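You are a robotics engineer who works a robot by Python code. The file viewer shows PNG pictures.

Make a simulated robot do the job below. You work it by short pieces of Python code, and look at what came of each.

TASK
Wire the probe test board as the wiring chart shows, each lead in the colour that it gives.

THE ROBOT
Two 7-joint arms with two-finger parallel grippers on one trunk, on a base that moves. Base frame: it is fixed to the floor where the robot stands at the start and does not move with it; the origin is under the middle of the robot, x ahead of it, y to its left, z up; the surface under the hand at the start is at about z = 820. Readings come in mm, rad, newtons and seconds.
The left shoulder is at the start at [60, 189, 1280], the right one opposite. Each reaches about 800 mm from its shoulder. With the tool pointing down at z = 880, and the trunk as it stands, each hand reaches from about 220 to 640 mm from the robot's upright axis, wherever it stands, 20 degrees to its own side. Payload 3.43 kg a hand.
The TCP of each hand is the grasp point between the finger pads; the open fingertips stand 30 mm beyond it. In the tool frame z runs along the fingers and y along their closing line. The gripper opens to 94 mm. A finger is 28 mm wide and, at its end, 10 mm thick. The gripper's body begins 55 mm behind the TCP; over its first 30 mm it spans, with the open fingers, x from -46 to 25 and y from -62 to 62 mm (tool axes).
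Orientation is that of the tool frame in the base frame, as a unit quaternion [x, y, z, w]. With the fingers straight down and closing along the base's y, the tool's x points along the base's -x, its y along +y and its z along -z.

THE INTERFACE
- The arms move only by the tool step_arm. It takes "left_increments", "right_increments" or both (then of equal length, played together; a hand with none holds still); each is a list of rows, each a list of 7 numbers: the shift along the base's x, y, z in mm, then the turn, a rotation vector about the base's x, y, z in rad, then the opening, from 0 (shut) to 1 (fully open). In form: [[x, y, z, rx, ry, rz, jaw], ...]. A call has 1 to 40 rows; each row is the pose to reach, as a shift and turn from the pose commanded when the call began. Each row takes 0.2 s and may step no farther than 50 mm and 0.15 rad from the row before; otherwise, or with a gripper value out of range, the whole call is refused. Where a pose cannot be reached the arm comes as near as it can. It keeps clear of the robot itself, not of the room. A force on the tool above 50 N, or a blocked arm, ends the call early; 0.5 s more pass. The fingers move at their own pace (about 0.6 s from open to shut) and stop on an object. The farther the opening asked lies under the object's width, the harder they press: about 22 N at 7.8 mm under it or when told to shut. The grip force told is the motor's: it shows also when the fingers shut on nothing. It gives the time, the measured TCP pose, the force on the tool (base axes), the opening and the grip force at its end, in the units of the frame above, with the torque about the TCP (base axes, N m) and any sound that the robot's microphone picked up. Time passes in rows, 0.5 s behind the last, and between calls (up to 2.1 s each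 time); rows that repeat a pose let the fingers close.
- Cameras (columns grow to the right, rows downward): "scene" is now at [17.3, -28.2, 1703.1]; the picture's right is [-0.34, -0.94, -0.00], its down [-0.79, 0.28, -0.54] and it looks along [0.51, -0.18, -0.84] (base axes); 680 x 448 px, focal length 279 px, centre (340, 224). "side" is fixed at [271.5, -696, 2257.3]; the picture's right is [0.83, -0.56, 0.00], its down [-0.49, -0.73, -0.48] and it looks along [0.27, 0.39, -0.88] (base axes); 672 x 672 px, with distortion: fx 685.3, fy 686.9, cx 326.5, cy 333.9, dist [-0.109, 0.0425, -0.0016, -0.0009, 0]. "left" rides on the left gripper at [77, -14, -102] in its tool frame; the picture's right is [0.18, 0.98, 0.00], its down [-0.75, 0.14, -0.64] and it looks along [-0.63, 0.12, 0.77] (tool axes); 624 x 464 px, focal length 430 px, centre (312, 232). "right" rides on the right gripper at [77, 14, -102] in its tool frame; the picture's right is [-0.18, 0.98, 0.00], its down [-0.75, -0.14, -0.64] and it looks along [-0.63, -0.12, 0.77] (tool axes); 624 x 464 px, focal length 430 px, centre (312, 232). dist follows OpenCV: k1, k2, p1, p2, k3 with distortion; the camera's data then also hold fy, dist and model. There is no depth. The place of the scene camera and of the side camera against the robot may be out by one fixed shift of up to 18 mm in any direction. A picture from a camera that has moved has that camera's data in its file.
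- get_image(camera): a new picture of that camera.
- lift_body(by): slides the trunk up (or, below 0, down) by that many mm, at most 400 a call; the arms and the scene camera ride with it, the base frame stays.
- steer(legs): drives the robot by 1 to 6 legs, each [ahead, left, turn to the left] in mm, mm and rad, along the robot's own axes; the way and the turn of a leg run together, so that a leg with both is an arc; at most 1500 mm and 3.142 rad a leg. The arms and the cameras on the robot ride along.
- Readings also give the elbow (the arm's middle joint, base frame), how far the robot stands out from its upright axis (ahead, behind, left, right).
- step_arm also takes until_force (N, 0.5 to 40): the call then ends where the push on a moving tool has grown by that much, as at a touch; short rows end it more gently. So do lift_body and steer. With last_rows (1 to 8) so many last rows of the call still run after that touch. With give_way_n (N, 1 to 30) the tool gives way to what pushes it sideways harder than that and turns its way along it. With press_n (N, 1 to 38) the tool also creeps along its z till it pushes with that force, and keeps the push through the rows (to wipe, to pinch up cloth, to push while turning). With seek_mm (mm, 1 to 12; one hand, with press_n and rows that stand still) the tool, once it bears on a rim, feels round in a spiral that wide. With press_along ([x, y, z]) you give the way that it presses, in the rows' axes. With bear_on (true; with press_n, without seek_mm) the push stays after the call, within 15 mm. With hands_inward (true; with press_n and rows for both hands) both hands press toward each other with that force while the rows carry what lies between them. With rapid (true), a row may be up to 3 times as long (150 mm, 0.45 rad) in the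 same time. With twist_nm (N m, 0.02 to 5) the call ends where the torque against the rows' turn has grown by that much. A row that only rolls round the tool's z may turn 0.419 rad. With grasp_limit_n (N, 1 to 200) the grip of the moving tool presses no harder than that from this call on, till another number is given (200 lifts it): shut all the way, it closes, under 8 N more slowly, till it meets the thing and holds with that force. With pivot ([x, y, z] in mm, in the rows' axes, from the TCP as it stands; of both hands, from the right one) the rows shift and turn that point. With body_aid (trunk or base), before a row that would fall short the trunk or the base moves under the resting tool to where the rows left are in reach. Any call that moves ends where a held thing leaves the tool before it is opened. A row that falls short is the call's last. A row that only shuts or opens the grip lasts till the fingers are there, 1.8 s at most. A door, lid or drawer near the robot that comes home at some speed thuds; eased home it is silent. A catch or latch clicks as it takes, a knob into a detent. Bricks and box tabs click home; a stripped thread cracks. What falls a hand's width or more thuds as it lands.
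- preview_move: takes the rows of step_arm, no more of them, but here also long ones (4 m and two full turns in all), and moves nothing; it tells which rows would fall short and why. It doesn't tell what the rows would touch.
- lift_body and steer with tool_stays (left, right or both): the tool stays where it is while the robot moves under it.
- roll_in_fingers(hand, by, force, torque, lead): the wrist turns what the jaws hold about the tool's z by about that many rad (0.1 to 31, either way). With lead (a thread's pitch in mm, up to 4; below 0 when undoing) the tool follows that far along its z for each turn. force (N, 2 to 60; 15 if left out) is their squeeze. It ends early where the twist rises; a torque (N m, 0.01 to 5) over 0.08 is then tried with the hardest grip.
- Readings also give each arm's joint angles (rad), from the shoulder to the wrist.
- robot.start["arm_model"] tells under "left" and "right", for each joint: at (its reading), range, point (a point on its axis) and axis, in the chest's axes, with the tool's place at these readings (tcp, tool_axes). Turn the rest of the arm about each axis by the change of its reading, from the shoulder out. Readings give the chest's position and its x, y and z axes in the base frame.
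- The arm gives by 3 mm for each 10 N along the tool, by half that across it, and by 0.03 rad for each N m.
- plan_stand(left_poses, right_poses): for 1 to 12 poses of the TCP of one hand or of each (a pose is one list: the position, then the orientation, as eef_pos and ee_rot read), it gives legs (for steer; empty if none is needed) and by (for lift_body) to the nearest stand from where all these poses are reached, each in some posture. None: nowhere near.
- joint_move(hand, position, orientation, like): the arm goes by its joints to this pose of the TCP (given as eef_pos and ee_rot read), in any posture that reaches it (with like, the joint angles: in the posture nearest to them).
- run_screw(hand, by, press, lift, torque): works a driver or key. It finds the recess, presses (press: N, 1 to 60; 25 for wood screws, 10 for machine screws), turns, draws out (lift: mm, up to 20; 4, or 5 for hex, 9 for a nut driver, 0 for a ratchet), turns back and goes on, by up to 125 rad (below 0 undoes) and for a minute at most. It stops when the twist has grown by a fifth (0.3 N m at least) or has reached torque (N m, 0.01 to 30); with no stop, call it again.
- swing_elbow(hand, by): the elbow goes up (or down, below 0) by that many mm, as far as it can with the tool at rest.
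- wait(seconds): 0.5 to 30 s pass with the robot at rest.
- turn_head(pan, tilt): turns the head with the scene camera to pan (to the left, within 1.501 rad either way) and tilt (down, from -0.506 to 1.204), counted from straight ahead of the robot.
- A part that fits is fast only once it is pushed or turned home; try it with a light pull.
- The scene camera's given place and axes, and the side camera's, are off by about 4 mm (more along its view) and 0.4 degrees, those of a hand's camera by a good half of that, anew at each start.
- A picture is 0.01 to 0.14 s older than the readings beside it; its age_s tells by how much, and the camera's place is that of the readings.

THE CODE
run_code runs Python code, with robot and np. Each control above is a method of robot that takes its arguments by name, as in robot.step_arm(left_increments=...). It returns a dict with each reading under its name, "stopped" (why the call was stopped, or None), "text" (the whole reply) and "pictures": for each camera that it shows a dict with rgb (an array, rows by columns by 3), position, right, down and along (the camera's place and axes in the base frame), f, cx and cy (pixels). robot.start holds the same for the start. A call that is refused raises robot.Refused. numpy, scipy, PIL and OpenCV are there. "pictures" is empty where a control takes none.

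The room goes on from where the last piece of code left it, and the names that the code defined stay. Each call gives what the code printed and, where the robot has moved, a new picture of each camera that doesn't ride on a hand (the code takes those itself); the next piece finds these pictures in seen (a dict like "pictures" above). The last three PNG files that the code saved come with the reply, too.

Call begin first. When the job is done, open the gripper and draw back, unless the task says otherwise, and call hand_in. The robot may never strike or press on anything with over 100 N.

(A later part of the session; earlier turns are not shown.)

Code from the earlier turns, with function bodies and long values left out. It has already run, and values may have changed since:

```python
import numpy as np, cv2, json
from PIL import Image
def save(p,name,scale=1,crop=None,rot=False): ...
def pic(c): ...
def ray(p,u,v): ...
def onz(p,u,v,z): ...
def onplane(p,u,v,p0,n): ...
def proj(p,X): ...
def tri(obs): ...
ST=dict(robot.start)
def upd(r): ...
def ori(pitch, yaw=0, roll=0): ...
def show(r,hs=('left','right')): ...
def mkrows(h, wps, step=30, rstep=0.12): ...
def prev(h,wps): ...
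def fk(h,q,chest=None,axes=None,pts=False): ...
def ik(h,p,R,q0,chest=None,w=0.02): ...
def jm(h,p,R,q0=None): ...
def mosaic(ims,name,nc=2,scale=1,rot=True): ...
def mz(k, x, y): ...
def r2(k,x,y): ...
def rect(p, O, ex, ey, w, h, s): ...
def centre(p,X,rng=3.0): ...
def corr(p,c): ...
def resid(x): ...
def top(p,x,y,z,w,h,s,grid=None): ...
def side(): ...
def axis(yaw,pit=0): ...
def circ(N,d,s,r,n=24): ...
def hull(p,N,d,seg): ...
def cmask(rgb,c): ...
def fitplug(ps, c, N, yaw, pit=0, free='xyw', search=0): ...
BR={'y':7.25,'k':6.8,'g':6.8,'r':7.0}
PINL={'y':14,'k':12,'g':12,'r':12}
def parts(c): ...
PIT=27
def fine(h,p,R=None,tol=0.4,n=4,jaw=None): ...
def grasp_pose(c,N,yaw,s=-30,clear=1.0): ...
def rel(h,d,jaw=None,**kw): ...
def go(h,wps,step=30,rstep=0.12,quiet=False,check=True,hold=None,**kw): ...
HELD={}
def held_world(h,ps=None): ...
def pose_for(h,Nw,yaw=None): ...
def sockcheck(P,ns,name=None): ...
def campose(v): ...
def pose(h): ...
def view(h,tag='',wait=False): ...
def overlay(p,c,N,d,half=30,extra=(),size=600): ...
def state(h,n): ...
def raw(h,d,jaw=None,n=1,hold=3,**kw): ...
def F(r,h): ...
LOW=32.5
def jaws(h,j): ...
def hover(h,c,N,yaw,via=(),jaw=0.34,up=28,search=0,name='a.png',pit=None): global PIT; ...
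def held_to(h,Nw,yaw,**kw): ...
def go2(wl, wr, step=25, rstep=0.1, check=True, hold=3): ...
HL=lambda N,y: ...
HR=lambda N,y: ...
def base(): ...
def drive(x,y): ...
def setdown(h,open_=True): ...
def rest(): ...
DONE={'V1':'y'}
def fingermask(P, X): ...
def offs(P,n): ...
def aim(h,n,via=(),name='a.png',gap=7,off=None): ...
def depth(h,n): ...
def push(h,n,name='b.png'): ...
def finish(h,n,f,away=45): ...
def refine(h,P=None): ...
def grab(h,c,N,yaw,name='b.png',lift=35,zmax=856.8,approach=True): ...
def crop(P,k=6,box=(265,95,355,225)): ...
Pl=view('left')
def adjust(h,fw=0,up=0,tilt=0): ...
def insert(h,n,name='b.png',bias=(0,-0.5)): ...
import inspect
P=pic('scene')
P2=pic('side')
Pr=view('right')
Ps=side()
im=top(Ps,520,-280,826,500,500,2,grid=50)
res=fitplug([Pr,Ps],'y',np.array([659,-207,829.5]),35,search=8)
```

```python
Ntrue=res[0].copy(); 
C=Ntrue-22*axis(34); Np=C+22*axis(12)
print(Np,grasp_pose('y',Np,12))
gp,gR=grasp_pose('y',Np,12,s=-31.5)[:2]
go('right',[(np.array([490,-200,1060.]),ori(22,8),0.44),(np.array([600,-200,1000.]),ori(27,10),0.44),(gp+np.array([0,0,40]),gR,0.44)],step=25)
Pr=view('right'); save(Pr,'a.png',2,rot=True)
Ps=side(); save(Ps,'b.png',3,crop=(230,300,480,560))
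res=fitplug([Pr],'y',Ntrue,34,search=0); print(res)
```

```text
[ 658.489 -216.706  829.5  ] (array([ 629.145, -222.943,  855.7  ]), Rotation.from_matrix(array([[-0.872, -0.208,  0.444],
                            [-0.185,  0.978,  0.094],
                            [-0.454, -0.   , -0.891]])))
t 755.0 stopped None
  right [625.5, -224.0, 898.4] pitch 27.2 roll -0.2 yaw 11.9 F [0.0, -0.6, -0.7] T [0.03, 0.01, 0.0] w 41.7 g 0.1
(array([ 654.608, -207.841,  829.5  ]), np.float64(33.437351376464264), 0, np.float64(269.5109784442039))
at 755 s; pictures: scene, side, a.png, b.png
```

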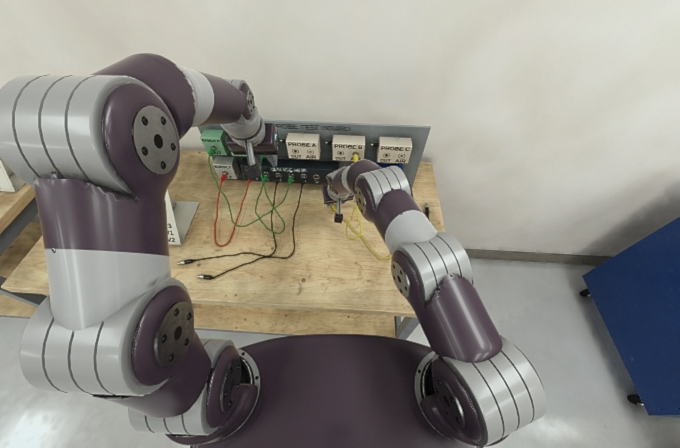

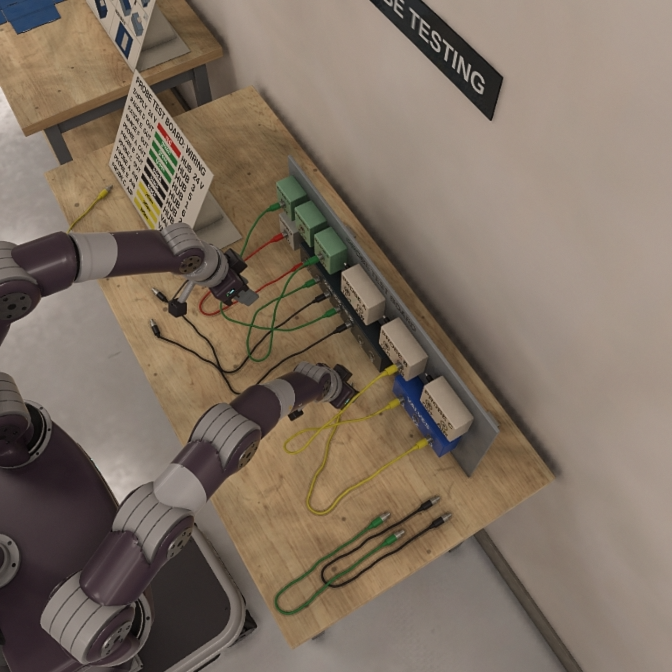

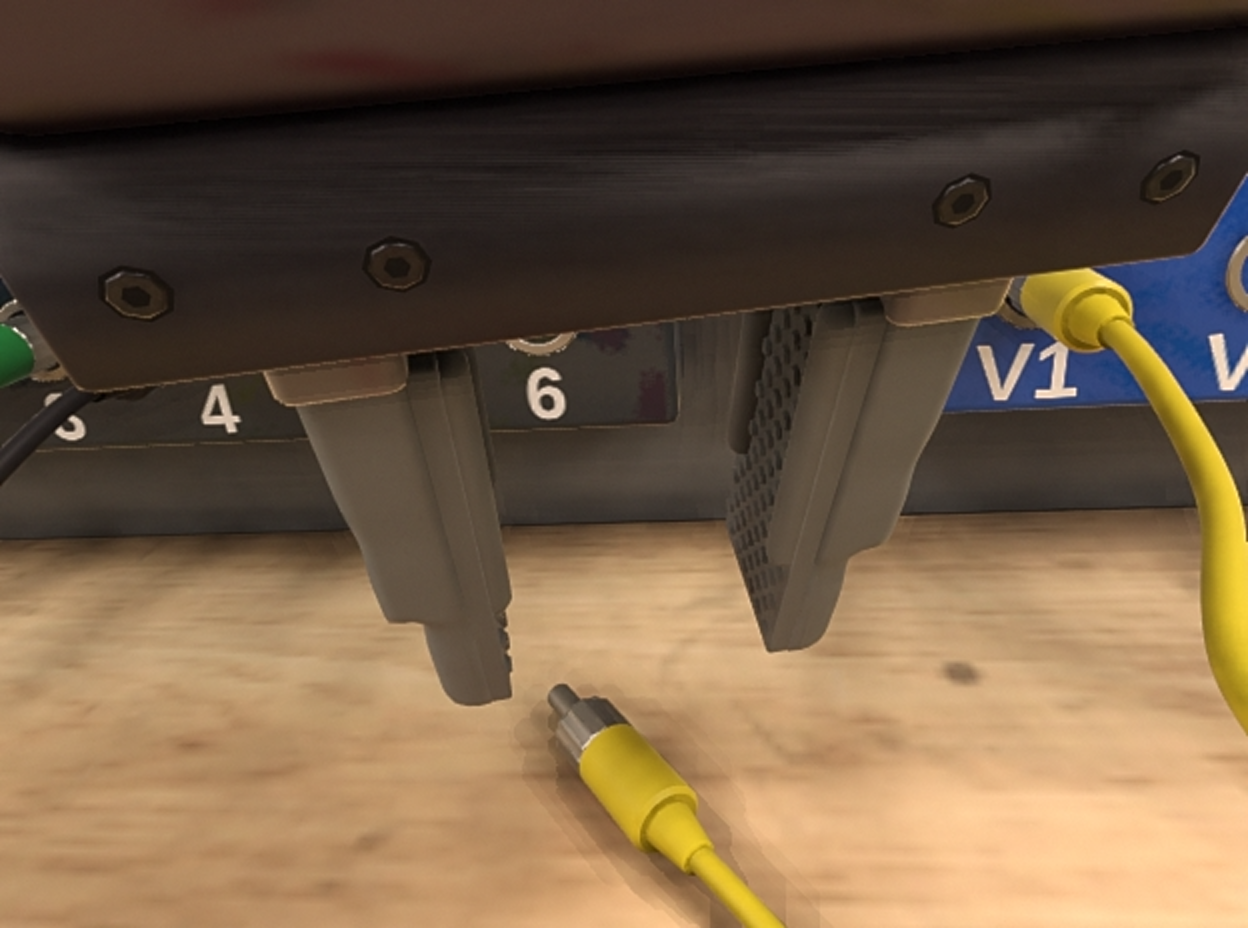

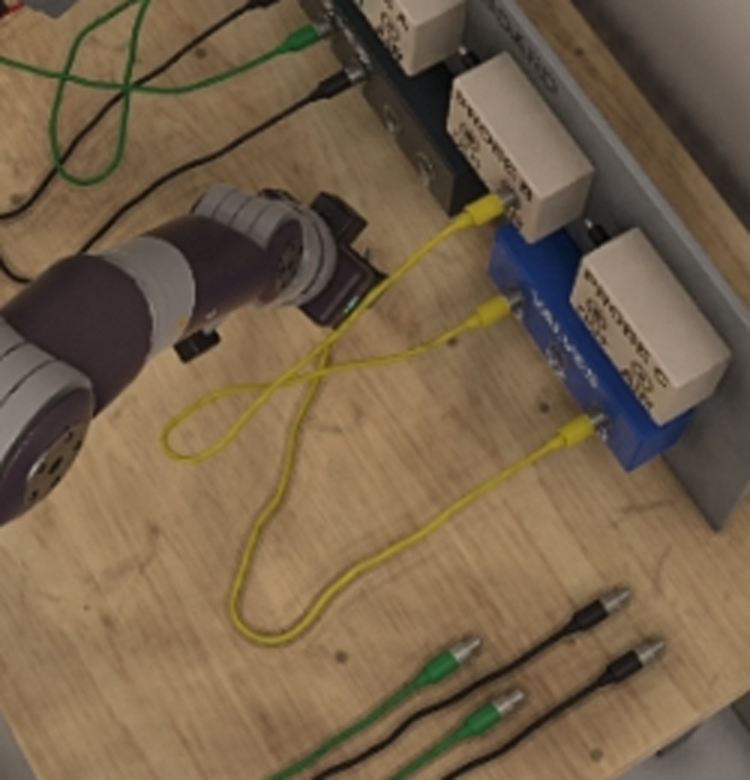

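```python
Ntrue=res[0].copy(); C=Ntrue-22*axis(33.4); Np=C+22*axis(12)
grab('right','y',Np,12,name='a.png',lift=15)
```

```text
touch z 852.1 stopped [0.5, -0.7, 1.3]
width 13.4 fw 32.9 down 24.5
 seat shift -1.2
at 763 s; pictures: scene, side, a.png
```

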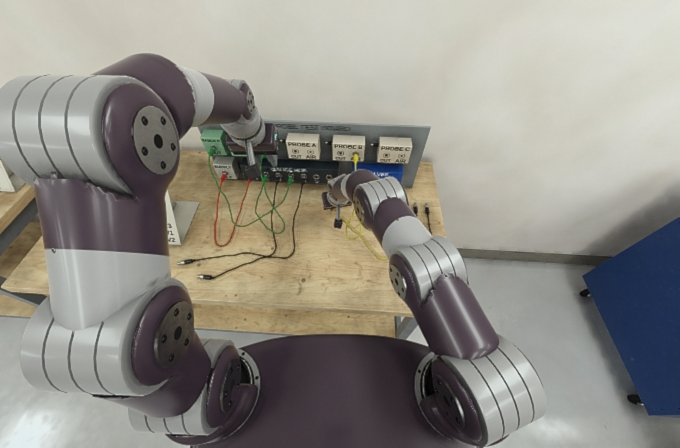

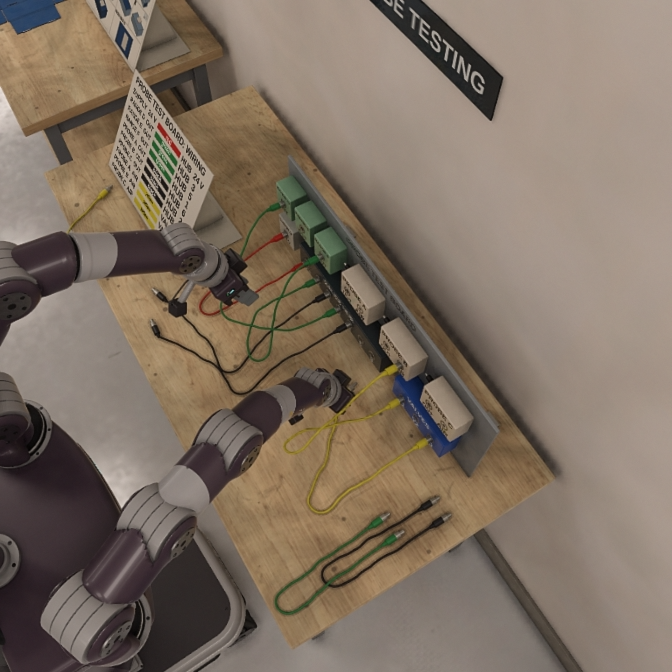

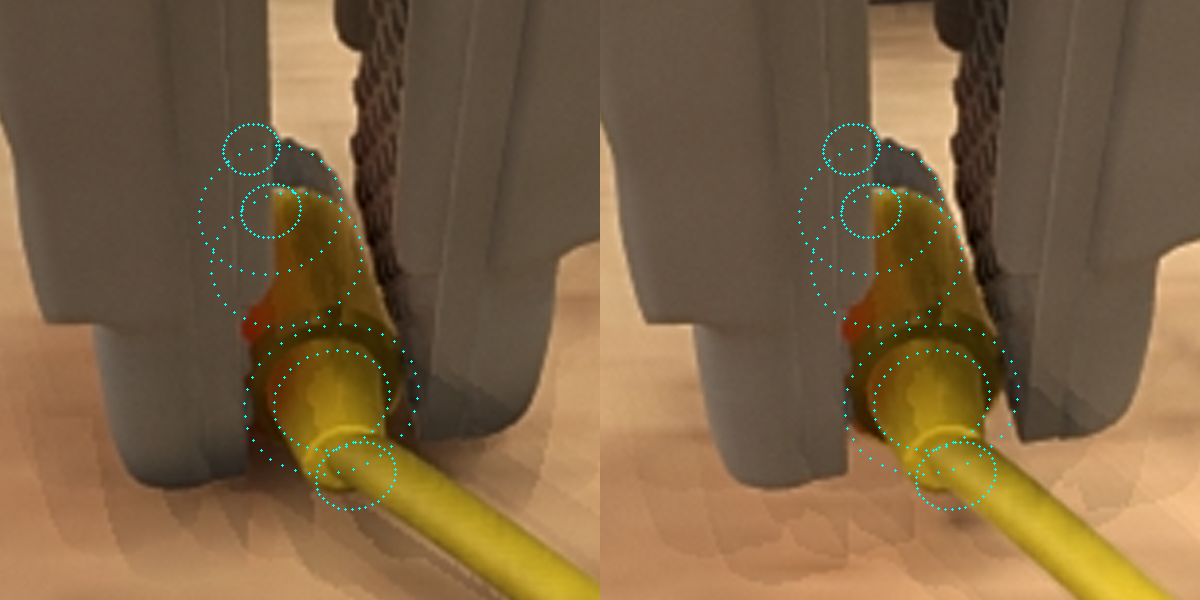

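```python
wps=[HR([630,-180,850],14),HR([540,-150,850],22),HR([460,-130,850],45),HR([410,-120,850],70),HR([395,-115,845],82)]
print(wps[0])
go('right',wps,step=18,rstep=0.08)
Ps=side(); save(Ps,'b.png',3,crop=(180,300,480,580))
print(held_world('right'))
```

```text
(array([ 599.277, -187.66 ,  874.749]), Rotation.from_matrix(array([[-0.865, -0.242,  0.439],
                            [-0.216,  0.97 ,  0.109],
                            [-0.452, -0.   , -0.892]])))
t 768.9 stopped None
  right [390.0, -148.1, 868.6] pitch 27.2 roll 0.3 yaw 82.0 F [-0.5, 0.9, -0.6] T [-0.03, -0.02, 0.01] w 13.4 g 22.1
(array([ 396.071, -115.542,  845.535]), array([0.144, 0.99 , 0.007]))
at 769 s; pictures: scene, side, b.png
```

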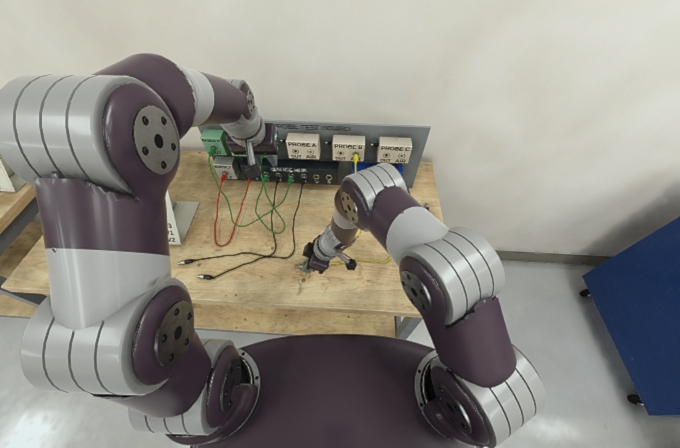

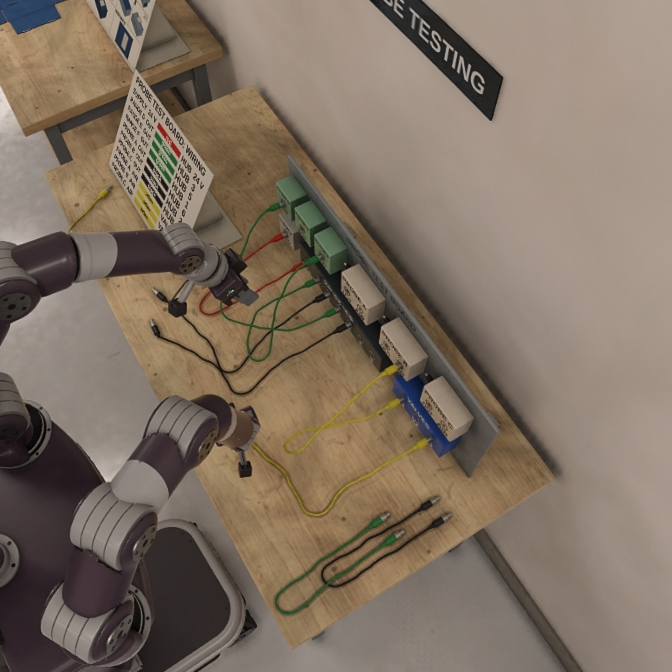

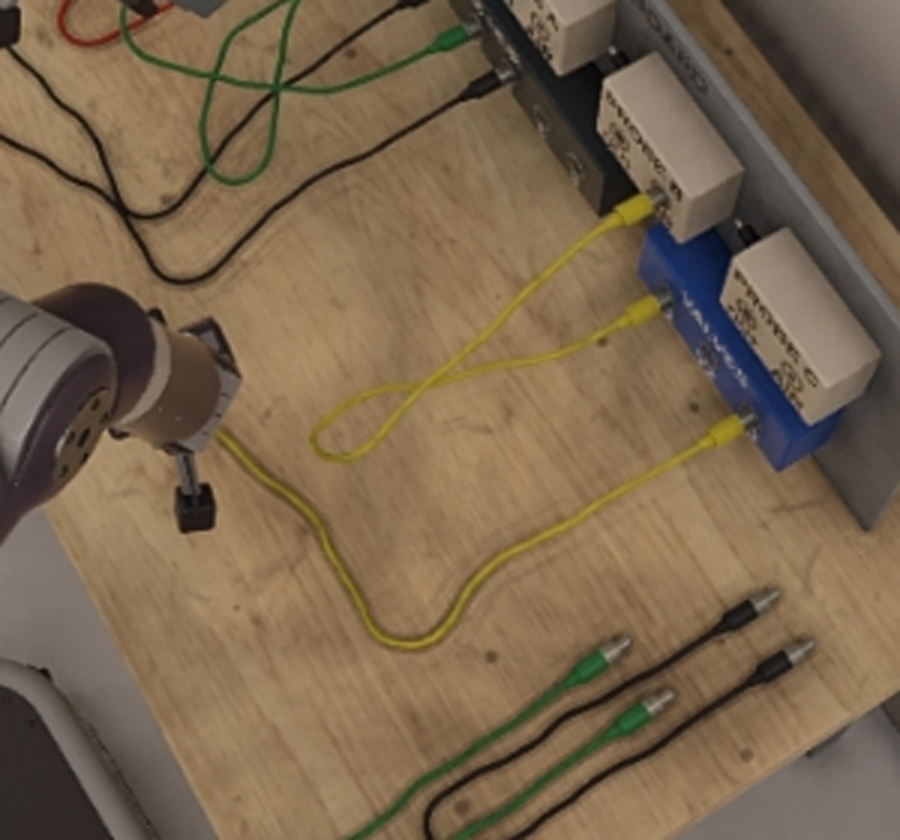

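```python
setdown('right')
p,R=pose('right')
go('right',[(p+np.array([0,0,60]),R,0.32),(np.array([420,-200,1020.]),ori(25,55),0.3),(np.array([500,-330,1130.]),ori(25,8),0.3)],step=30,quiet=True)
drive(-40,-470)
print(base(),pose('left')[0],pose('right')[0])
Ps=side()
Pr=view('right'); Pl=view('left')
save(Pr,'a.png',1.5,rot=True); save(Pl,'b.png',1.5,rot=True)
```

```text
right down at [ 395.9 -114.7  832.1] NO TOUCH
Traceback (most recent call last):
  File "code93", line 3, in <module>
    go('right',[(p+np.array([0,0,60]),R,0.32),(np.array([420,-200,1020.]),ori(25,55),0.3),(np.array([500,-330,1130.]),ori(25,8),0.3)],step=30,quiet=True)
    ~~^^^^^^^^^^^^^^^^^^^^^^^^^^^^^^^^^^^^^^^^^^^^^^^^^^^^^^^^^^^^^^^^^^^^^^^^^^^^^^^^^^^^^^^^^^^^^^^^^^^^^^^^^^^^^^^^^^^^^^^^^^^^^^^^^^^^^^^^^^^^^^^^^^^
  File "code22", line 10, in go
    if 'every row is in reach' not in t: raise RuntimeError(t)
                                         ^^^^^^^^^^^^^^^^^^^^^
RuntimeError: right hand would fall short: row 12, 13, 14, 15, 16 (row 12: joint 3, 5 at its end (1 is at the shoulder); short by 19.0 mm and 0.087 rad; another posture of the arm reaches the last pose; with body_aid the robot looks for a place from which the rows are in reach)
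at 773 s; pictures: scene, side
```

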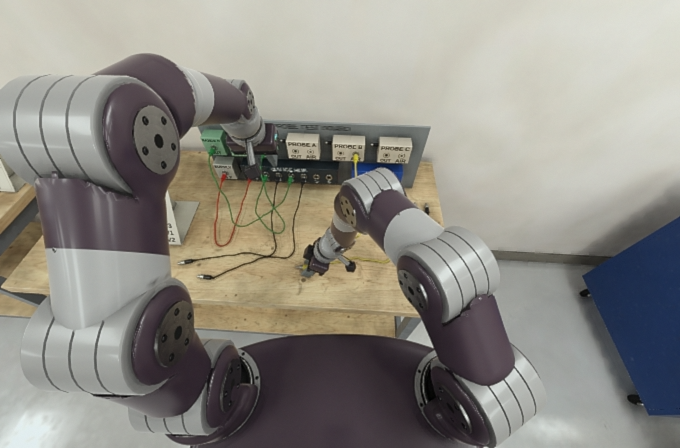

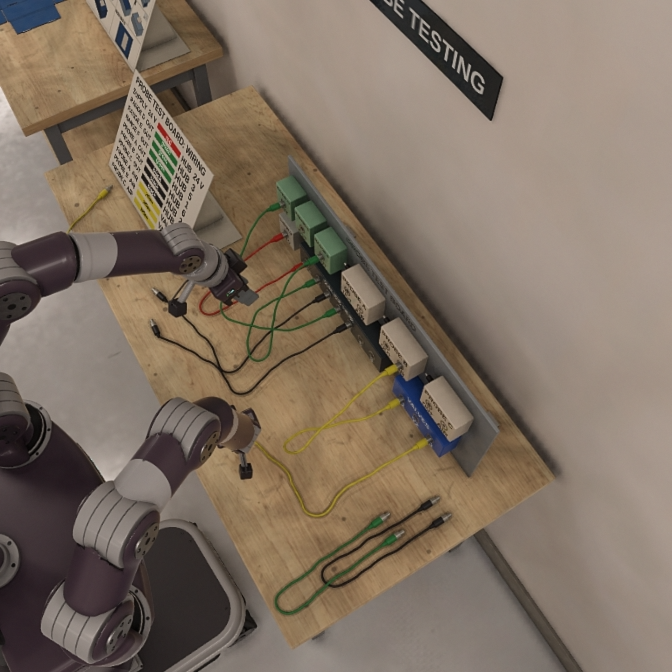

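```python
p,R=pose('right')
def tryp(h,w):
    try:
        rows=mkrows(h,w)
        t=robot.preview_move(**{h+'_increments':rows if isinstance(rows,list) else np.array(rows).tolist()})['text']
        return t[:300]
    except Exception as e: return repr(e)
w1=[(p+np.array([0,0,60]),R,0.32),(np.array([430,-190,1000.]),ori(15,50),0.3),(np.array([520,-280,1100.]),ori(18,20),0.3),(np.array([570,-330,1130.]),ori(22,8),0.3)]
print(prev('right',w1))
print(ST['right_joint angles'] if 'right_joint angles' in ST else ST.keys())
```

```text
right hand would fall short: row 4, 5, 6 (row 4: joint 5 at its end (1 is at the shoulder); short by 35.0 mm and 0.105 rad; another posture of the arm reaches the last pose; with body_aid the robot looks for a place from which the rows are in reach)
{'stopped': None, 'text': 'right hand would fall short: row 4, 5, 6 (row 4: joint 5 at its end (1 is at the shoulder); short by 35.0 mm and 0.105 rad; another posture of the arm reaches the last pose; with body_aid the robot looks for a place from which the rows are in reach)', 'right hand would fall short': 'row 4, 5, 6 (row 4: joint 5 at its end (1 is at the shoulder); short by 35.0 mm and 0.105 rad; another posture of the arm reaches the last pose; with body_aid the robot looks for a place from which the rows are in reach)', 'pictures': {}}
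[-0.496, 0.883, 0.668, 1.318, -1.506, -0.377, 0.63]
at 773 s; pictures: scene, side
```

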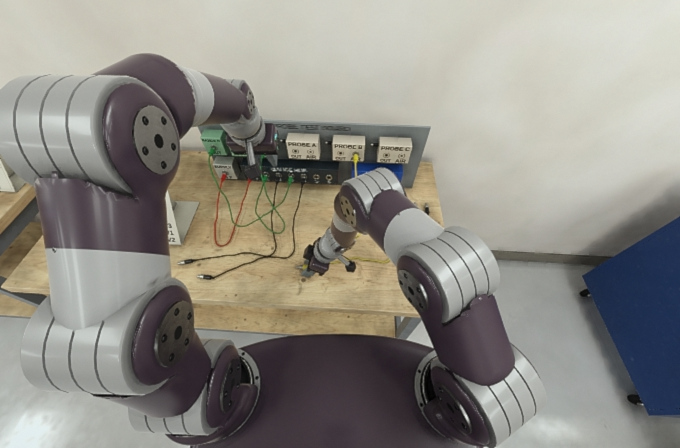

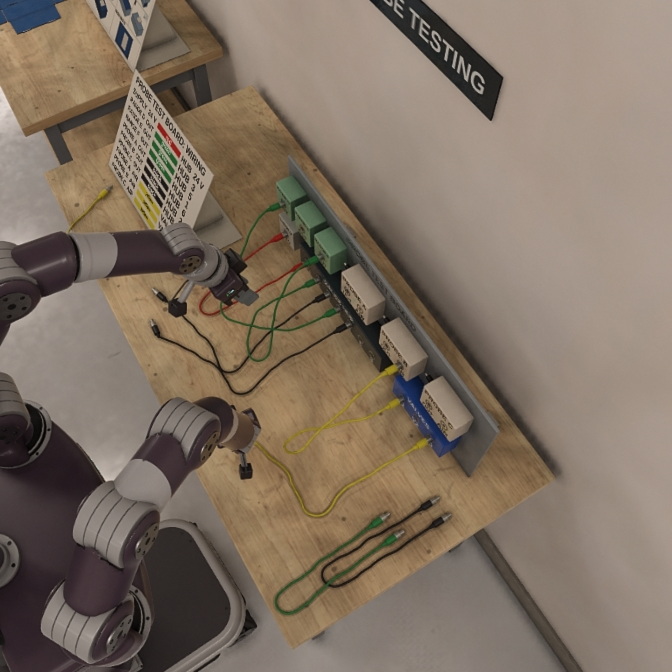

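```python
p,R=pose('right')
w1=[(p+np.array([0,0,50]),R,0.32),(np.array([440,-160,930.]),ori(27,45),0.3),(np.array([510,-165,960.]),ori(27,22),0.3),(np.array([540,-200,1060.]),ori(25,12),0.3),(np.array([570,-330,1140.]),ori(24,8),0.3)]
t=prev('right',w1)
if 'every row is in reach' in t['text']:
    go('right',w1,step=30)
    print(ST['right_joint angles'])
```

```text
every row is in reach
t 778.2 stopped None
  right [567.9, -332.1, 1139.9] pitch 24.2 roll -0.0 yaw 8.2 F [0.1, -0.2, 0.4] T [0.02, 0.01, 0.01] w 28.7 g 0.0
[-0.18, 0.707, -0.154, 1.646, -0.035, 0.52, 0.065]
at 778 s; pictures: scene, side
```

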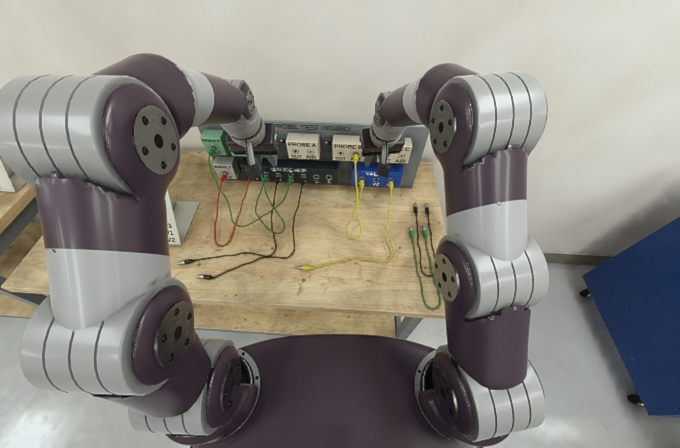

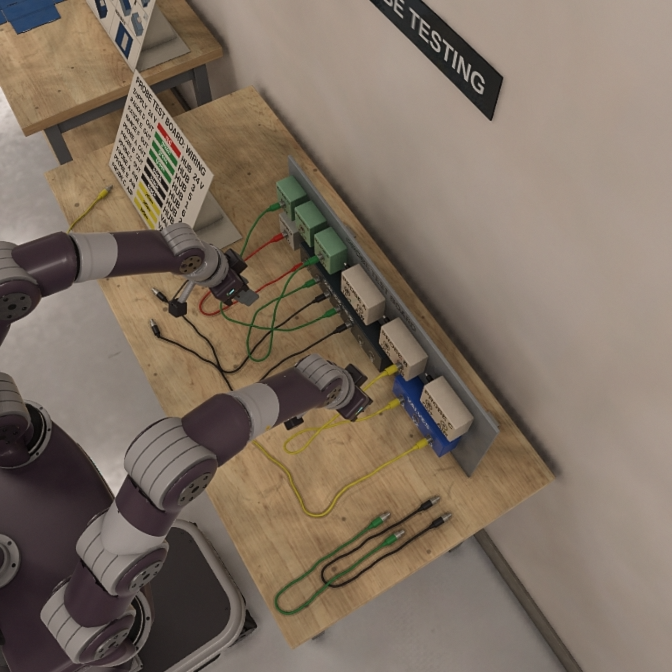

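```python
drive(-90,-460)
print(base(),pose('left')[0],pose('right')[0])
go('right',[(np.array([520,-720,1080.]),ori(25,0),0.3)],quiet=True)
N,yw=hover('left','g',(552,-490),-3,via=[(np.array([500,-470,1080.]),ori(25,-3),0.28)],jaw=0.28,up=32,search=8)
```

```text
base [-89.9, -459.5, -0.005] None 
[ -89.9   -459.5     -0.005] [ 444.377 -283.36  1190.657] [ 503.863 -559.614 1141.014]
left plug [ 553.3 -485.5  829.1] yaw -0.1 score 240 [-0.443, 1.047, 0.571, 0.831, -0.62, 0.305, 0.955]
at 787 s; pictures: scene, side, a.png
```

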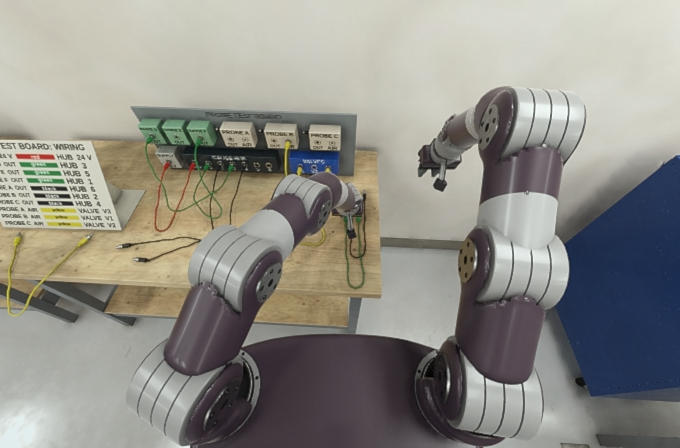

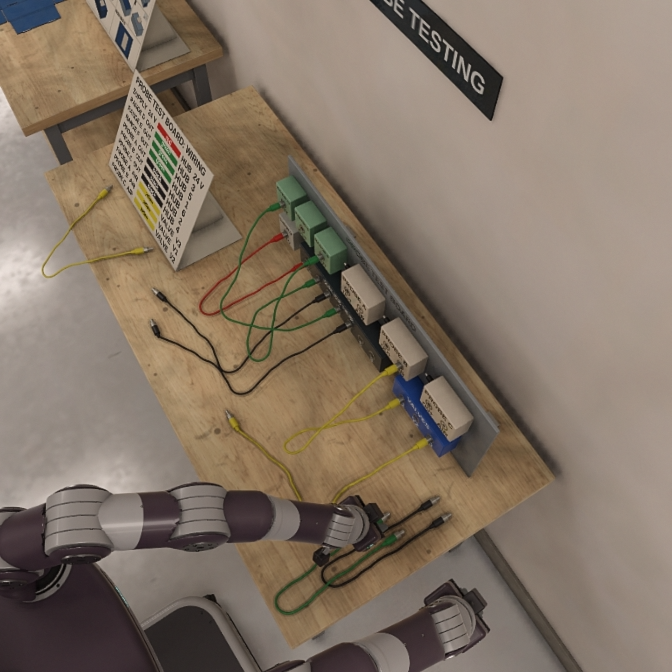

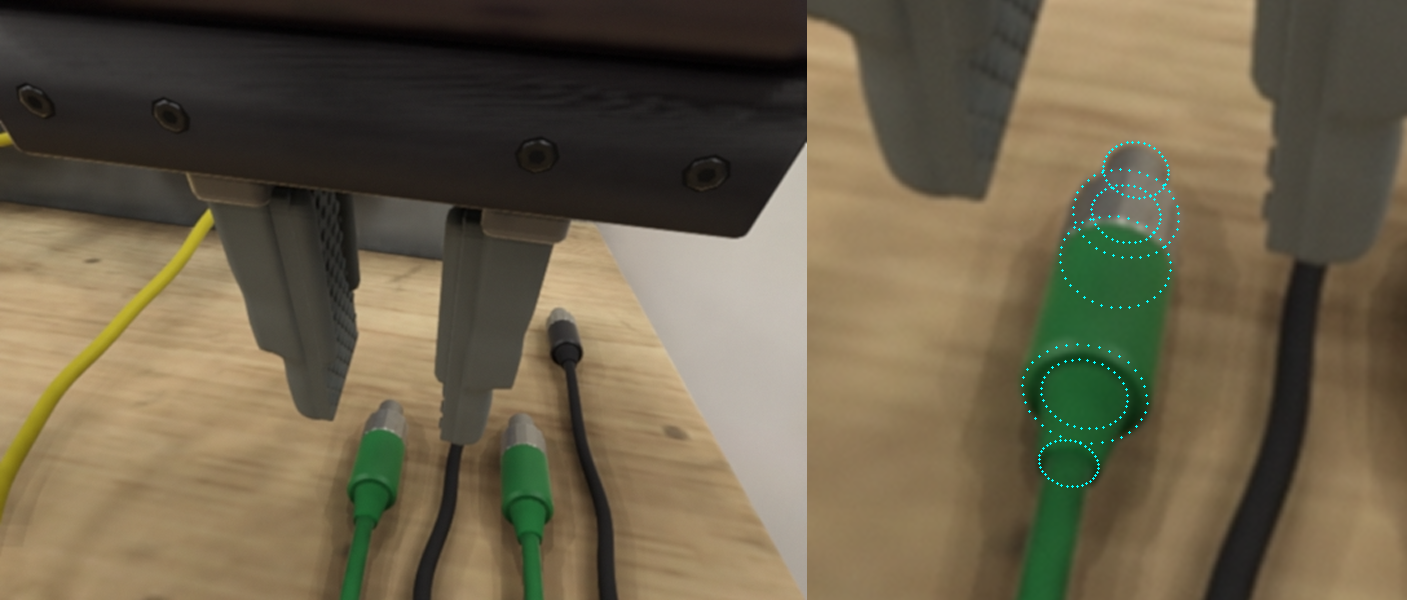

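```python
Pl=view('left')
im=top(Pl,530,-520,824.5,120,120,7,grid=10)
Image.fromarray(im).save('a.png')
```

```text
at 787 s; pictures: a.png
```

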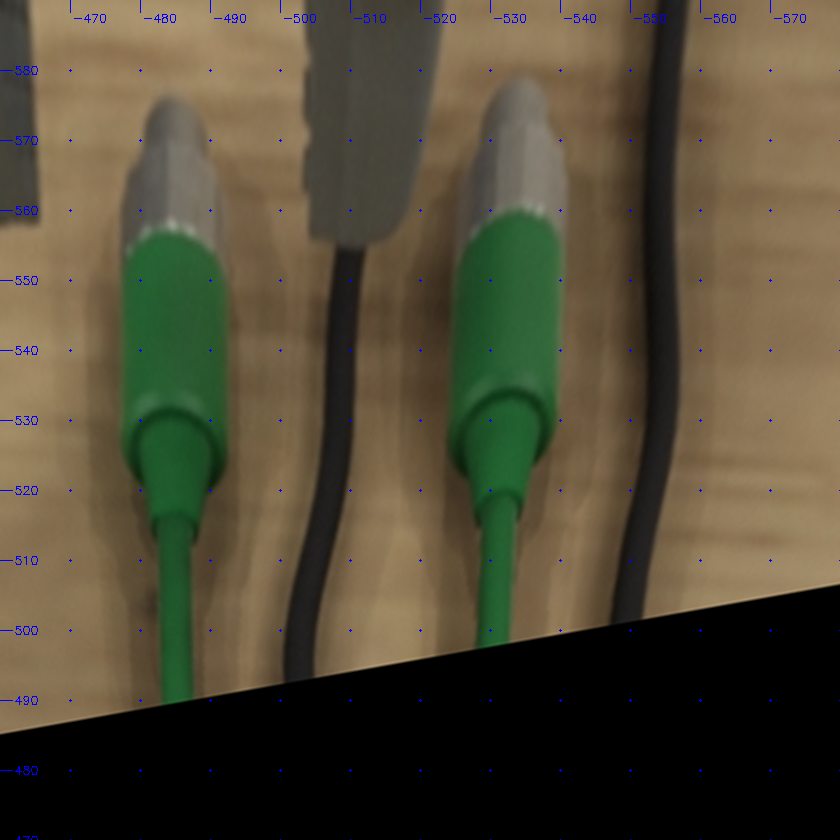

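```python
jaws('left',0.2)
print(ST['left_gripper_width'])
grab('left','g',N+np.array([0,0.6,0]),yw,name='a.png',lift=35)
```

```text
18.7
touch z 853.3 stopped [-0.2, 0.0, 0.2]
width 13.1 fw 31.7 down 24.2
 seat shift -1.2
at 796 s; pictures: scene, side, a.png
```

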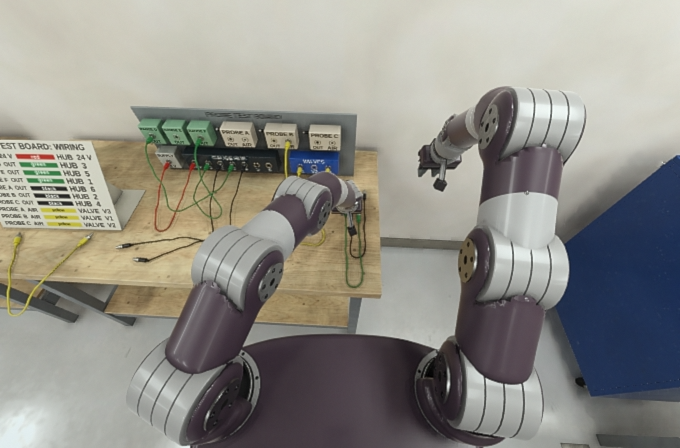

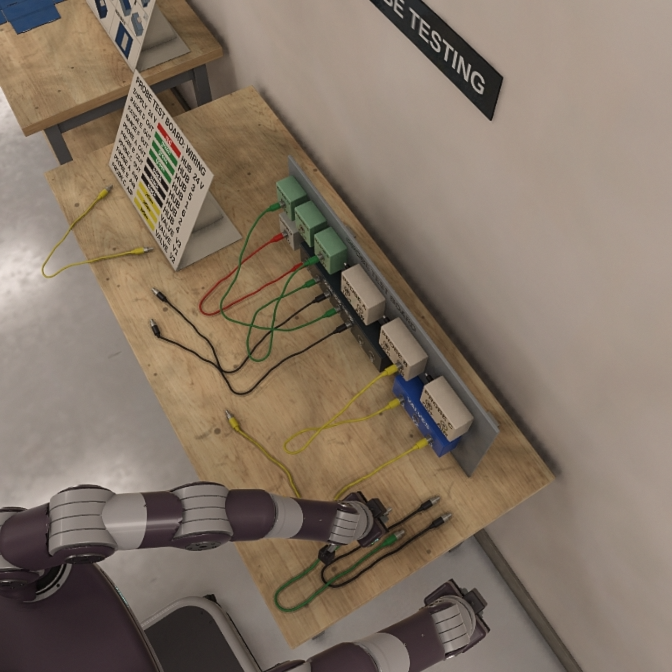

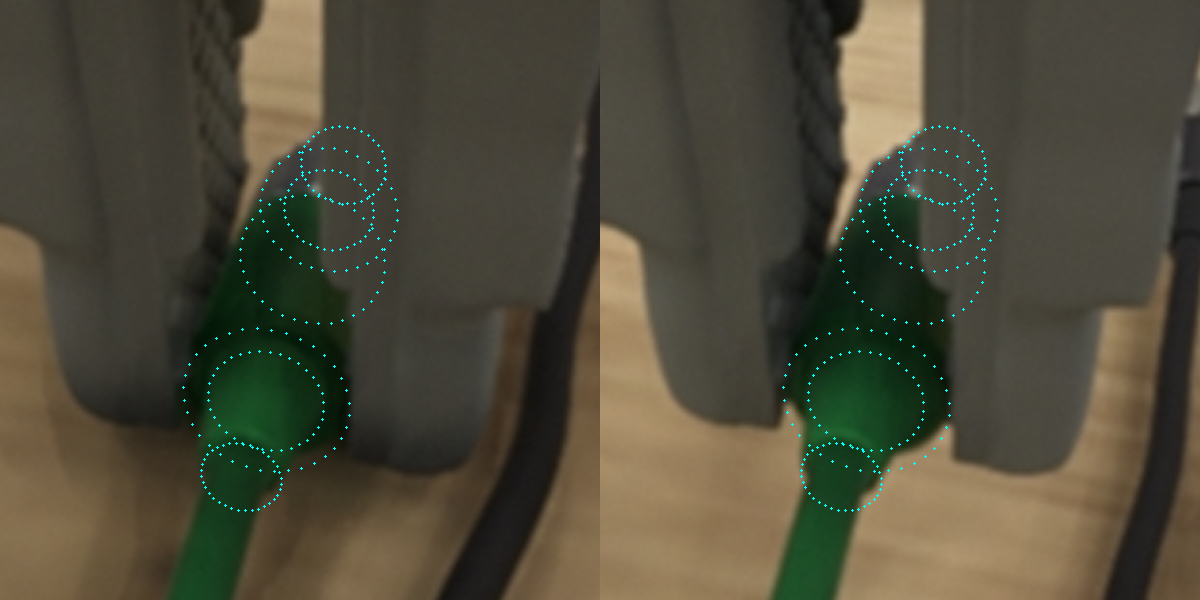

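```python
go('left',[HL([530,-470,910],3),HL([490,-375,955],10)],step=20,quiet=True)
Ps=side()
res=fitplug([Ps],'g',np.array([555,-536,829.1]),-3,search=10); print(res)
N,yw=hover('right','g',(555,-533),-3,via=[(np.array([520,-580,980.]),ori(27,-3),0.2)],jaw=0.2,up=32,search=8)
Pr=view('right')
im=top(Pr,530,-530,824.5,120,120,7,grid=10)
Image.fromarray(im).save('b.png')
```

```text
(array([ 556.715, -532.726,  829.1  ]), np.float64(-3.0811640138472423), 0, np.float64(207.91004068331094))
right plug [ 555.6 -532.8  829.1] yaw -3.7 score 240 [-0.267, 1.014, 0.471, 1.107, -0.967, 0.169, 1.243]
at 801 s; pictures: scene, side, a.png, b.png
```

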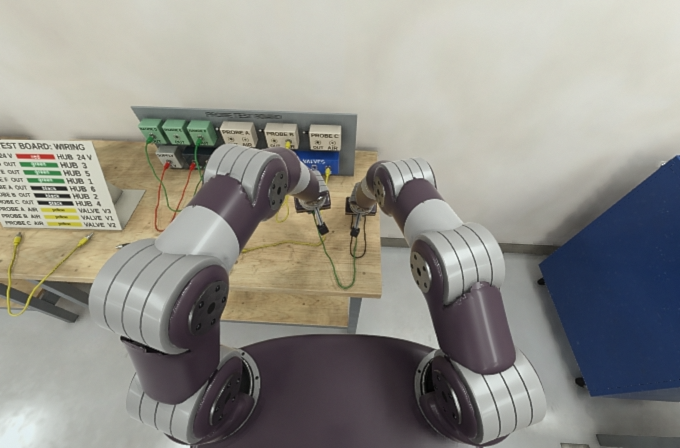

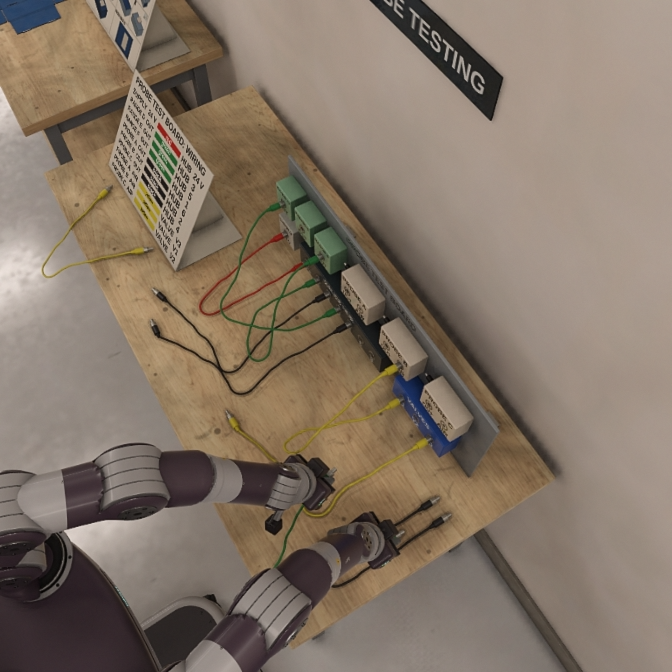

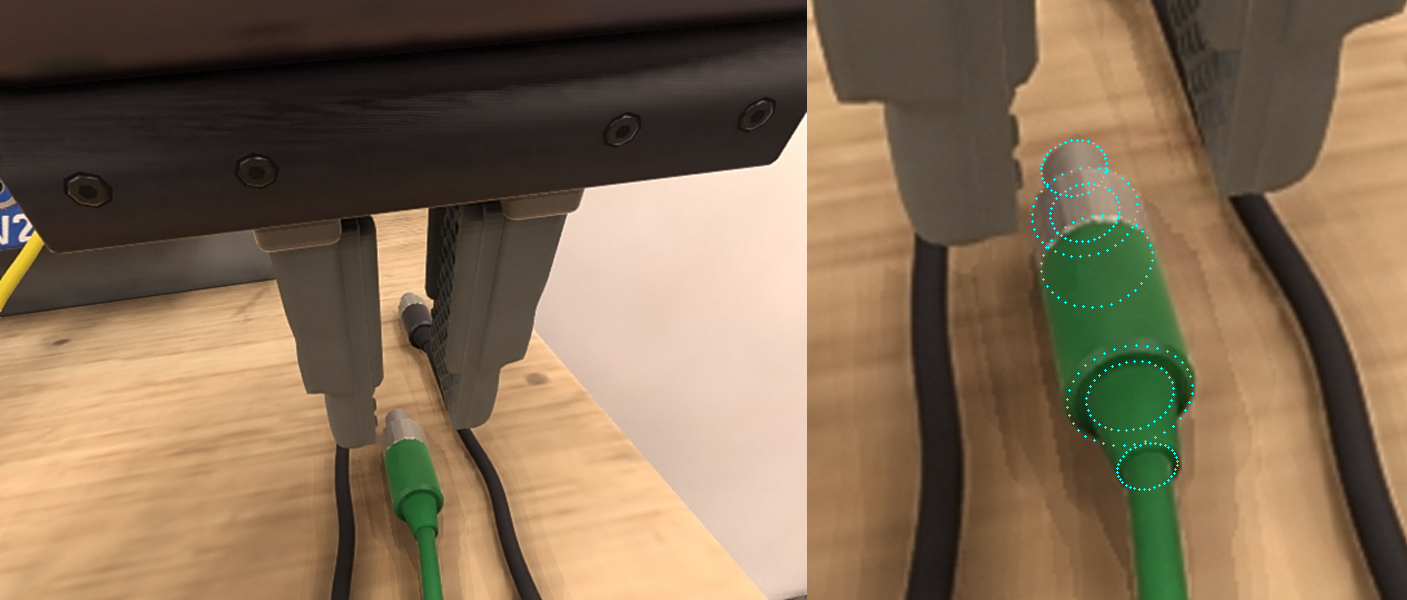

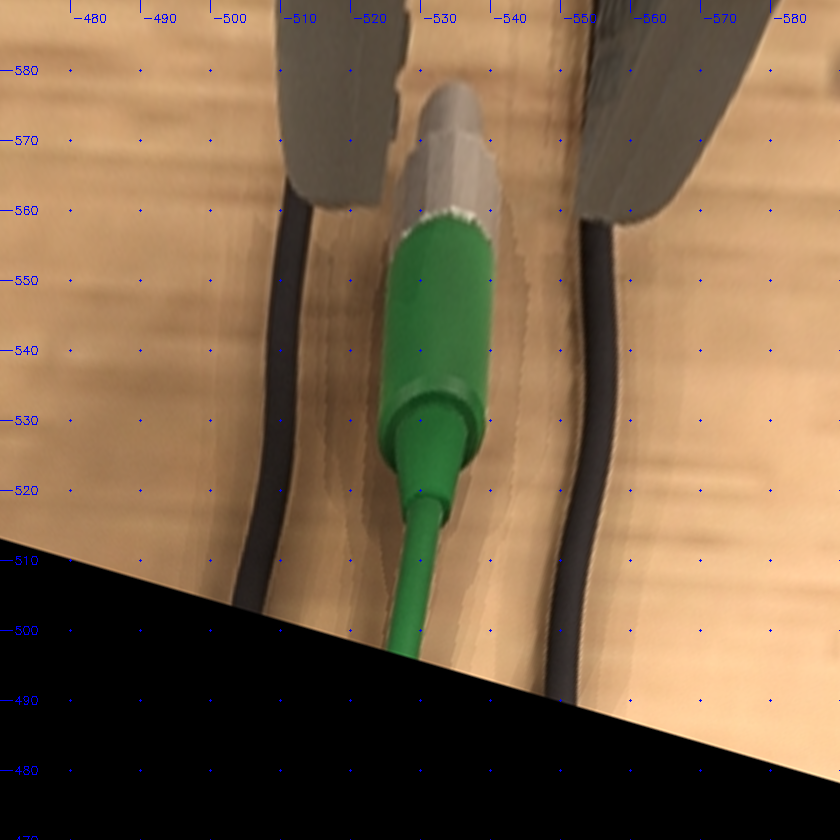

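```python
grab('right','g',N,yw,name='a.png',lift=35)
```

```text
touch z 856.1 stopped [0.3, -0.1, 0.5]
width 13.4 fw 29.0 down 24.7
 seat shift -6.4
at 807 s; pictures: scene, side, a.png
```

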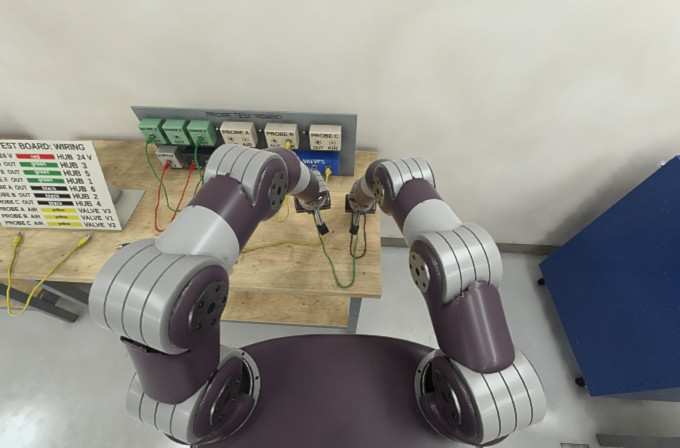

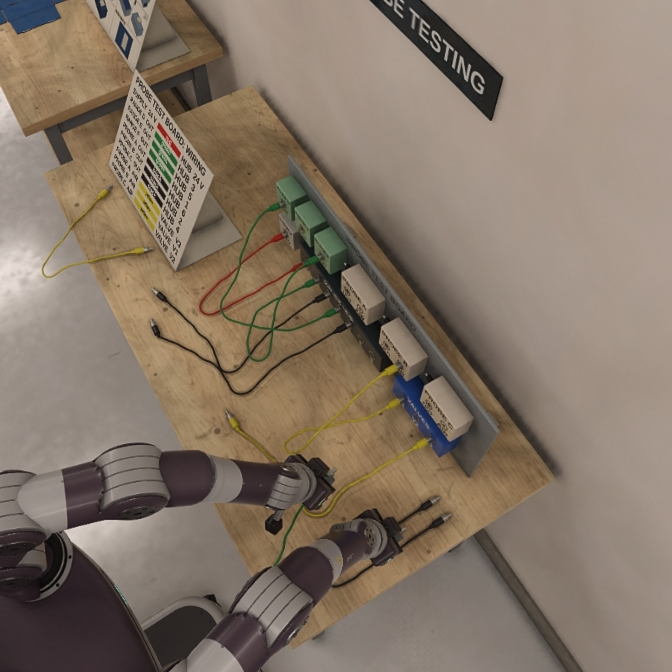

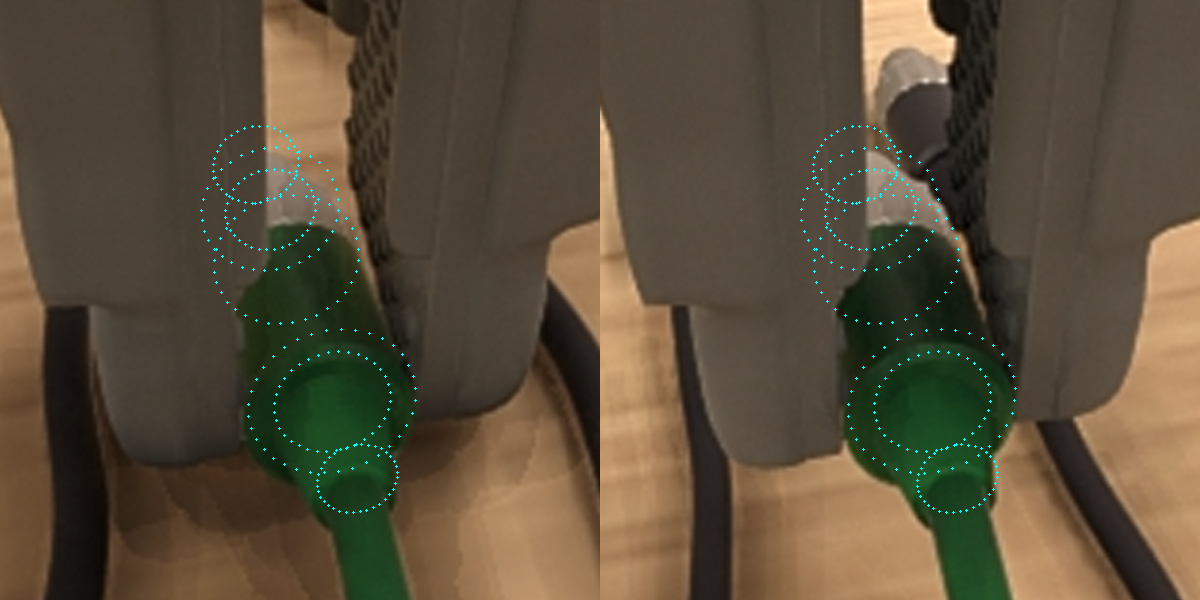

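```python
raw('right',[0,0,-28],n=4,hold=1)
r=raw('right',[0,0,-12],n=8,hold=0,until_force=2.5)
upd(robot.wait(seconds=.5)); print(pose('right')[0], r['stopped'] if isinstance(r,dict) else r)
jaws('right',0.19)
Pr=view('right')
res=fitplug([Pr],'g',N,yw,search=3); print(res, ST['right_gripper_width'])
im=overlay(Pr,'g',res[0],axis(res[1]),half=40); Image.fromarray(im).save('a.png')
```

```text
[ 524.949 -530.625  857.115] stopped in row 7 (right hand): the force on the tool changed by as much as was asked; the commanded pose now lies on the row's line, as far along as the tool got
(array([ 553.034, -534.109,  829.1  ]), np.float64(-6.38023512530126), 0, np.float64(185.53313934745827)) 17.5
at 812 s; pictures: scene, side, a.png
```

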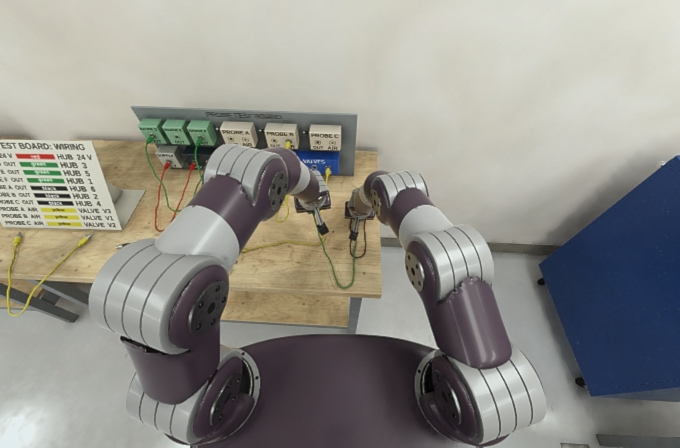

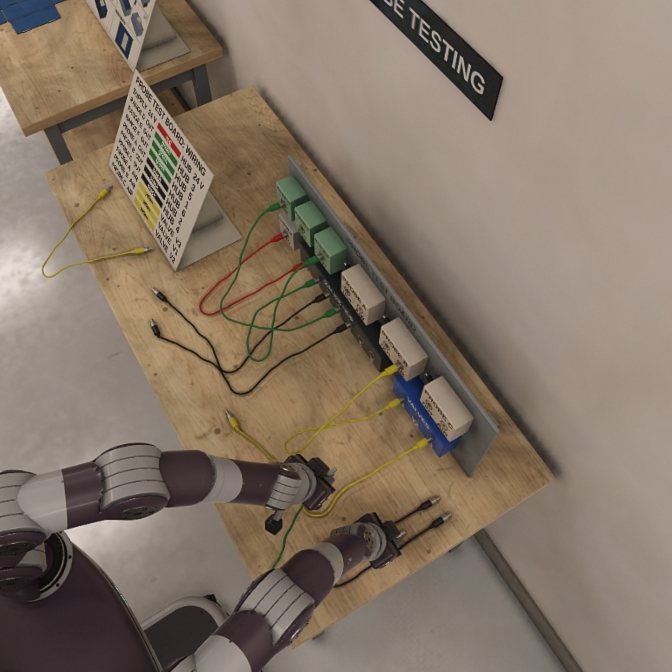

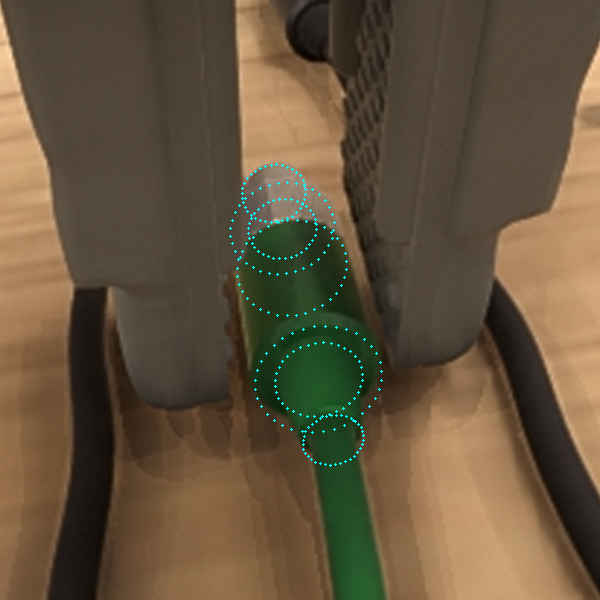

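```python
jaws('right',0.165)
raw('right',[-2.5,-0.6,0],n=1,hold=2)
r=raw('right',[0,0,-8],n=8,hold=0,until_force=2.5)
upd(robot.wait(seconds=.5)); print(pose('right')[0], ST['right_gripper_width'], r['stopped'])
raw('right',[0,0,1.0],n=1,hold=1)
jaws('right',0.24)
Pr=view('right')
res=fitplug([Pr],'g',res[0],res[1],search=3); print(res, ST['right_gripper_width'],pose('right')[0])
im=overlay(Pr,'g',res[0],axis(res[1]),half=40); Image.fromarray(im).save('a.png')
```

```text
[ 522.051 -530.394  854.603] 15.7 stopped in row 5 (right hand): the force on the tool changed by as much as was asked; the commanded pose now lies on the row's line, as far along as the tool got
(array([ 552.241, -533.611,  829.1  ]), np.float64(-6.119881292882594), 0, np.float64(170.8812369533928)) 22.6 [ 522.375 -531.356  853.712]
at 817 s; pictures: scene, side, a.png
```

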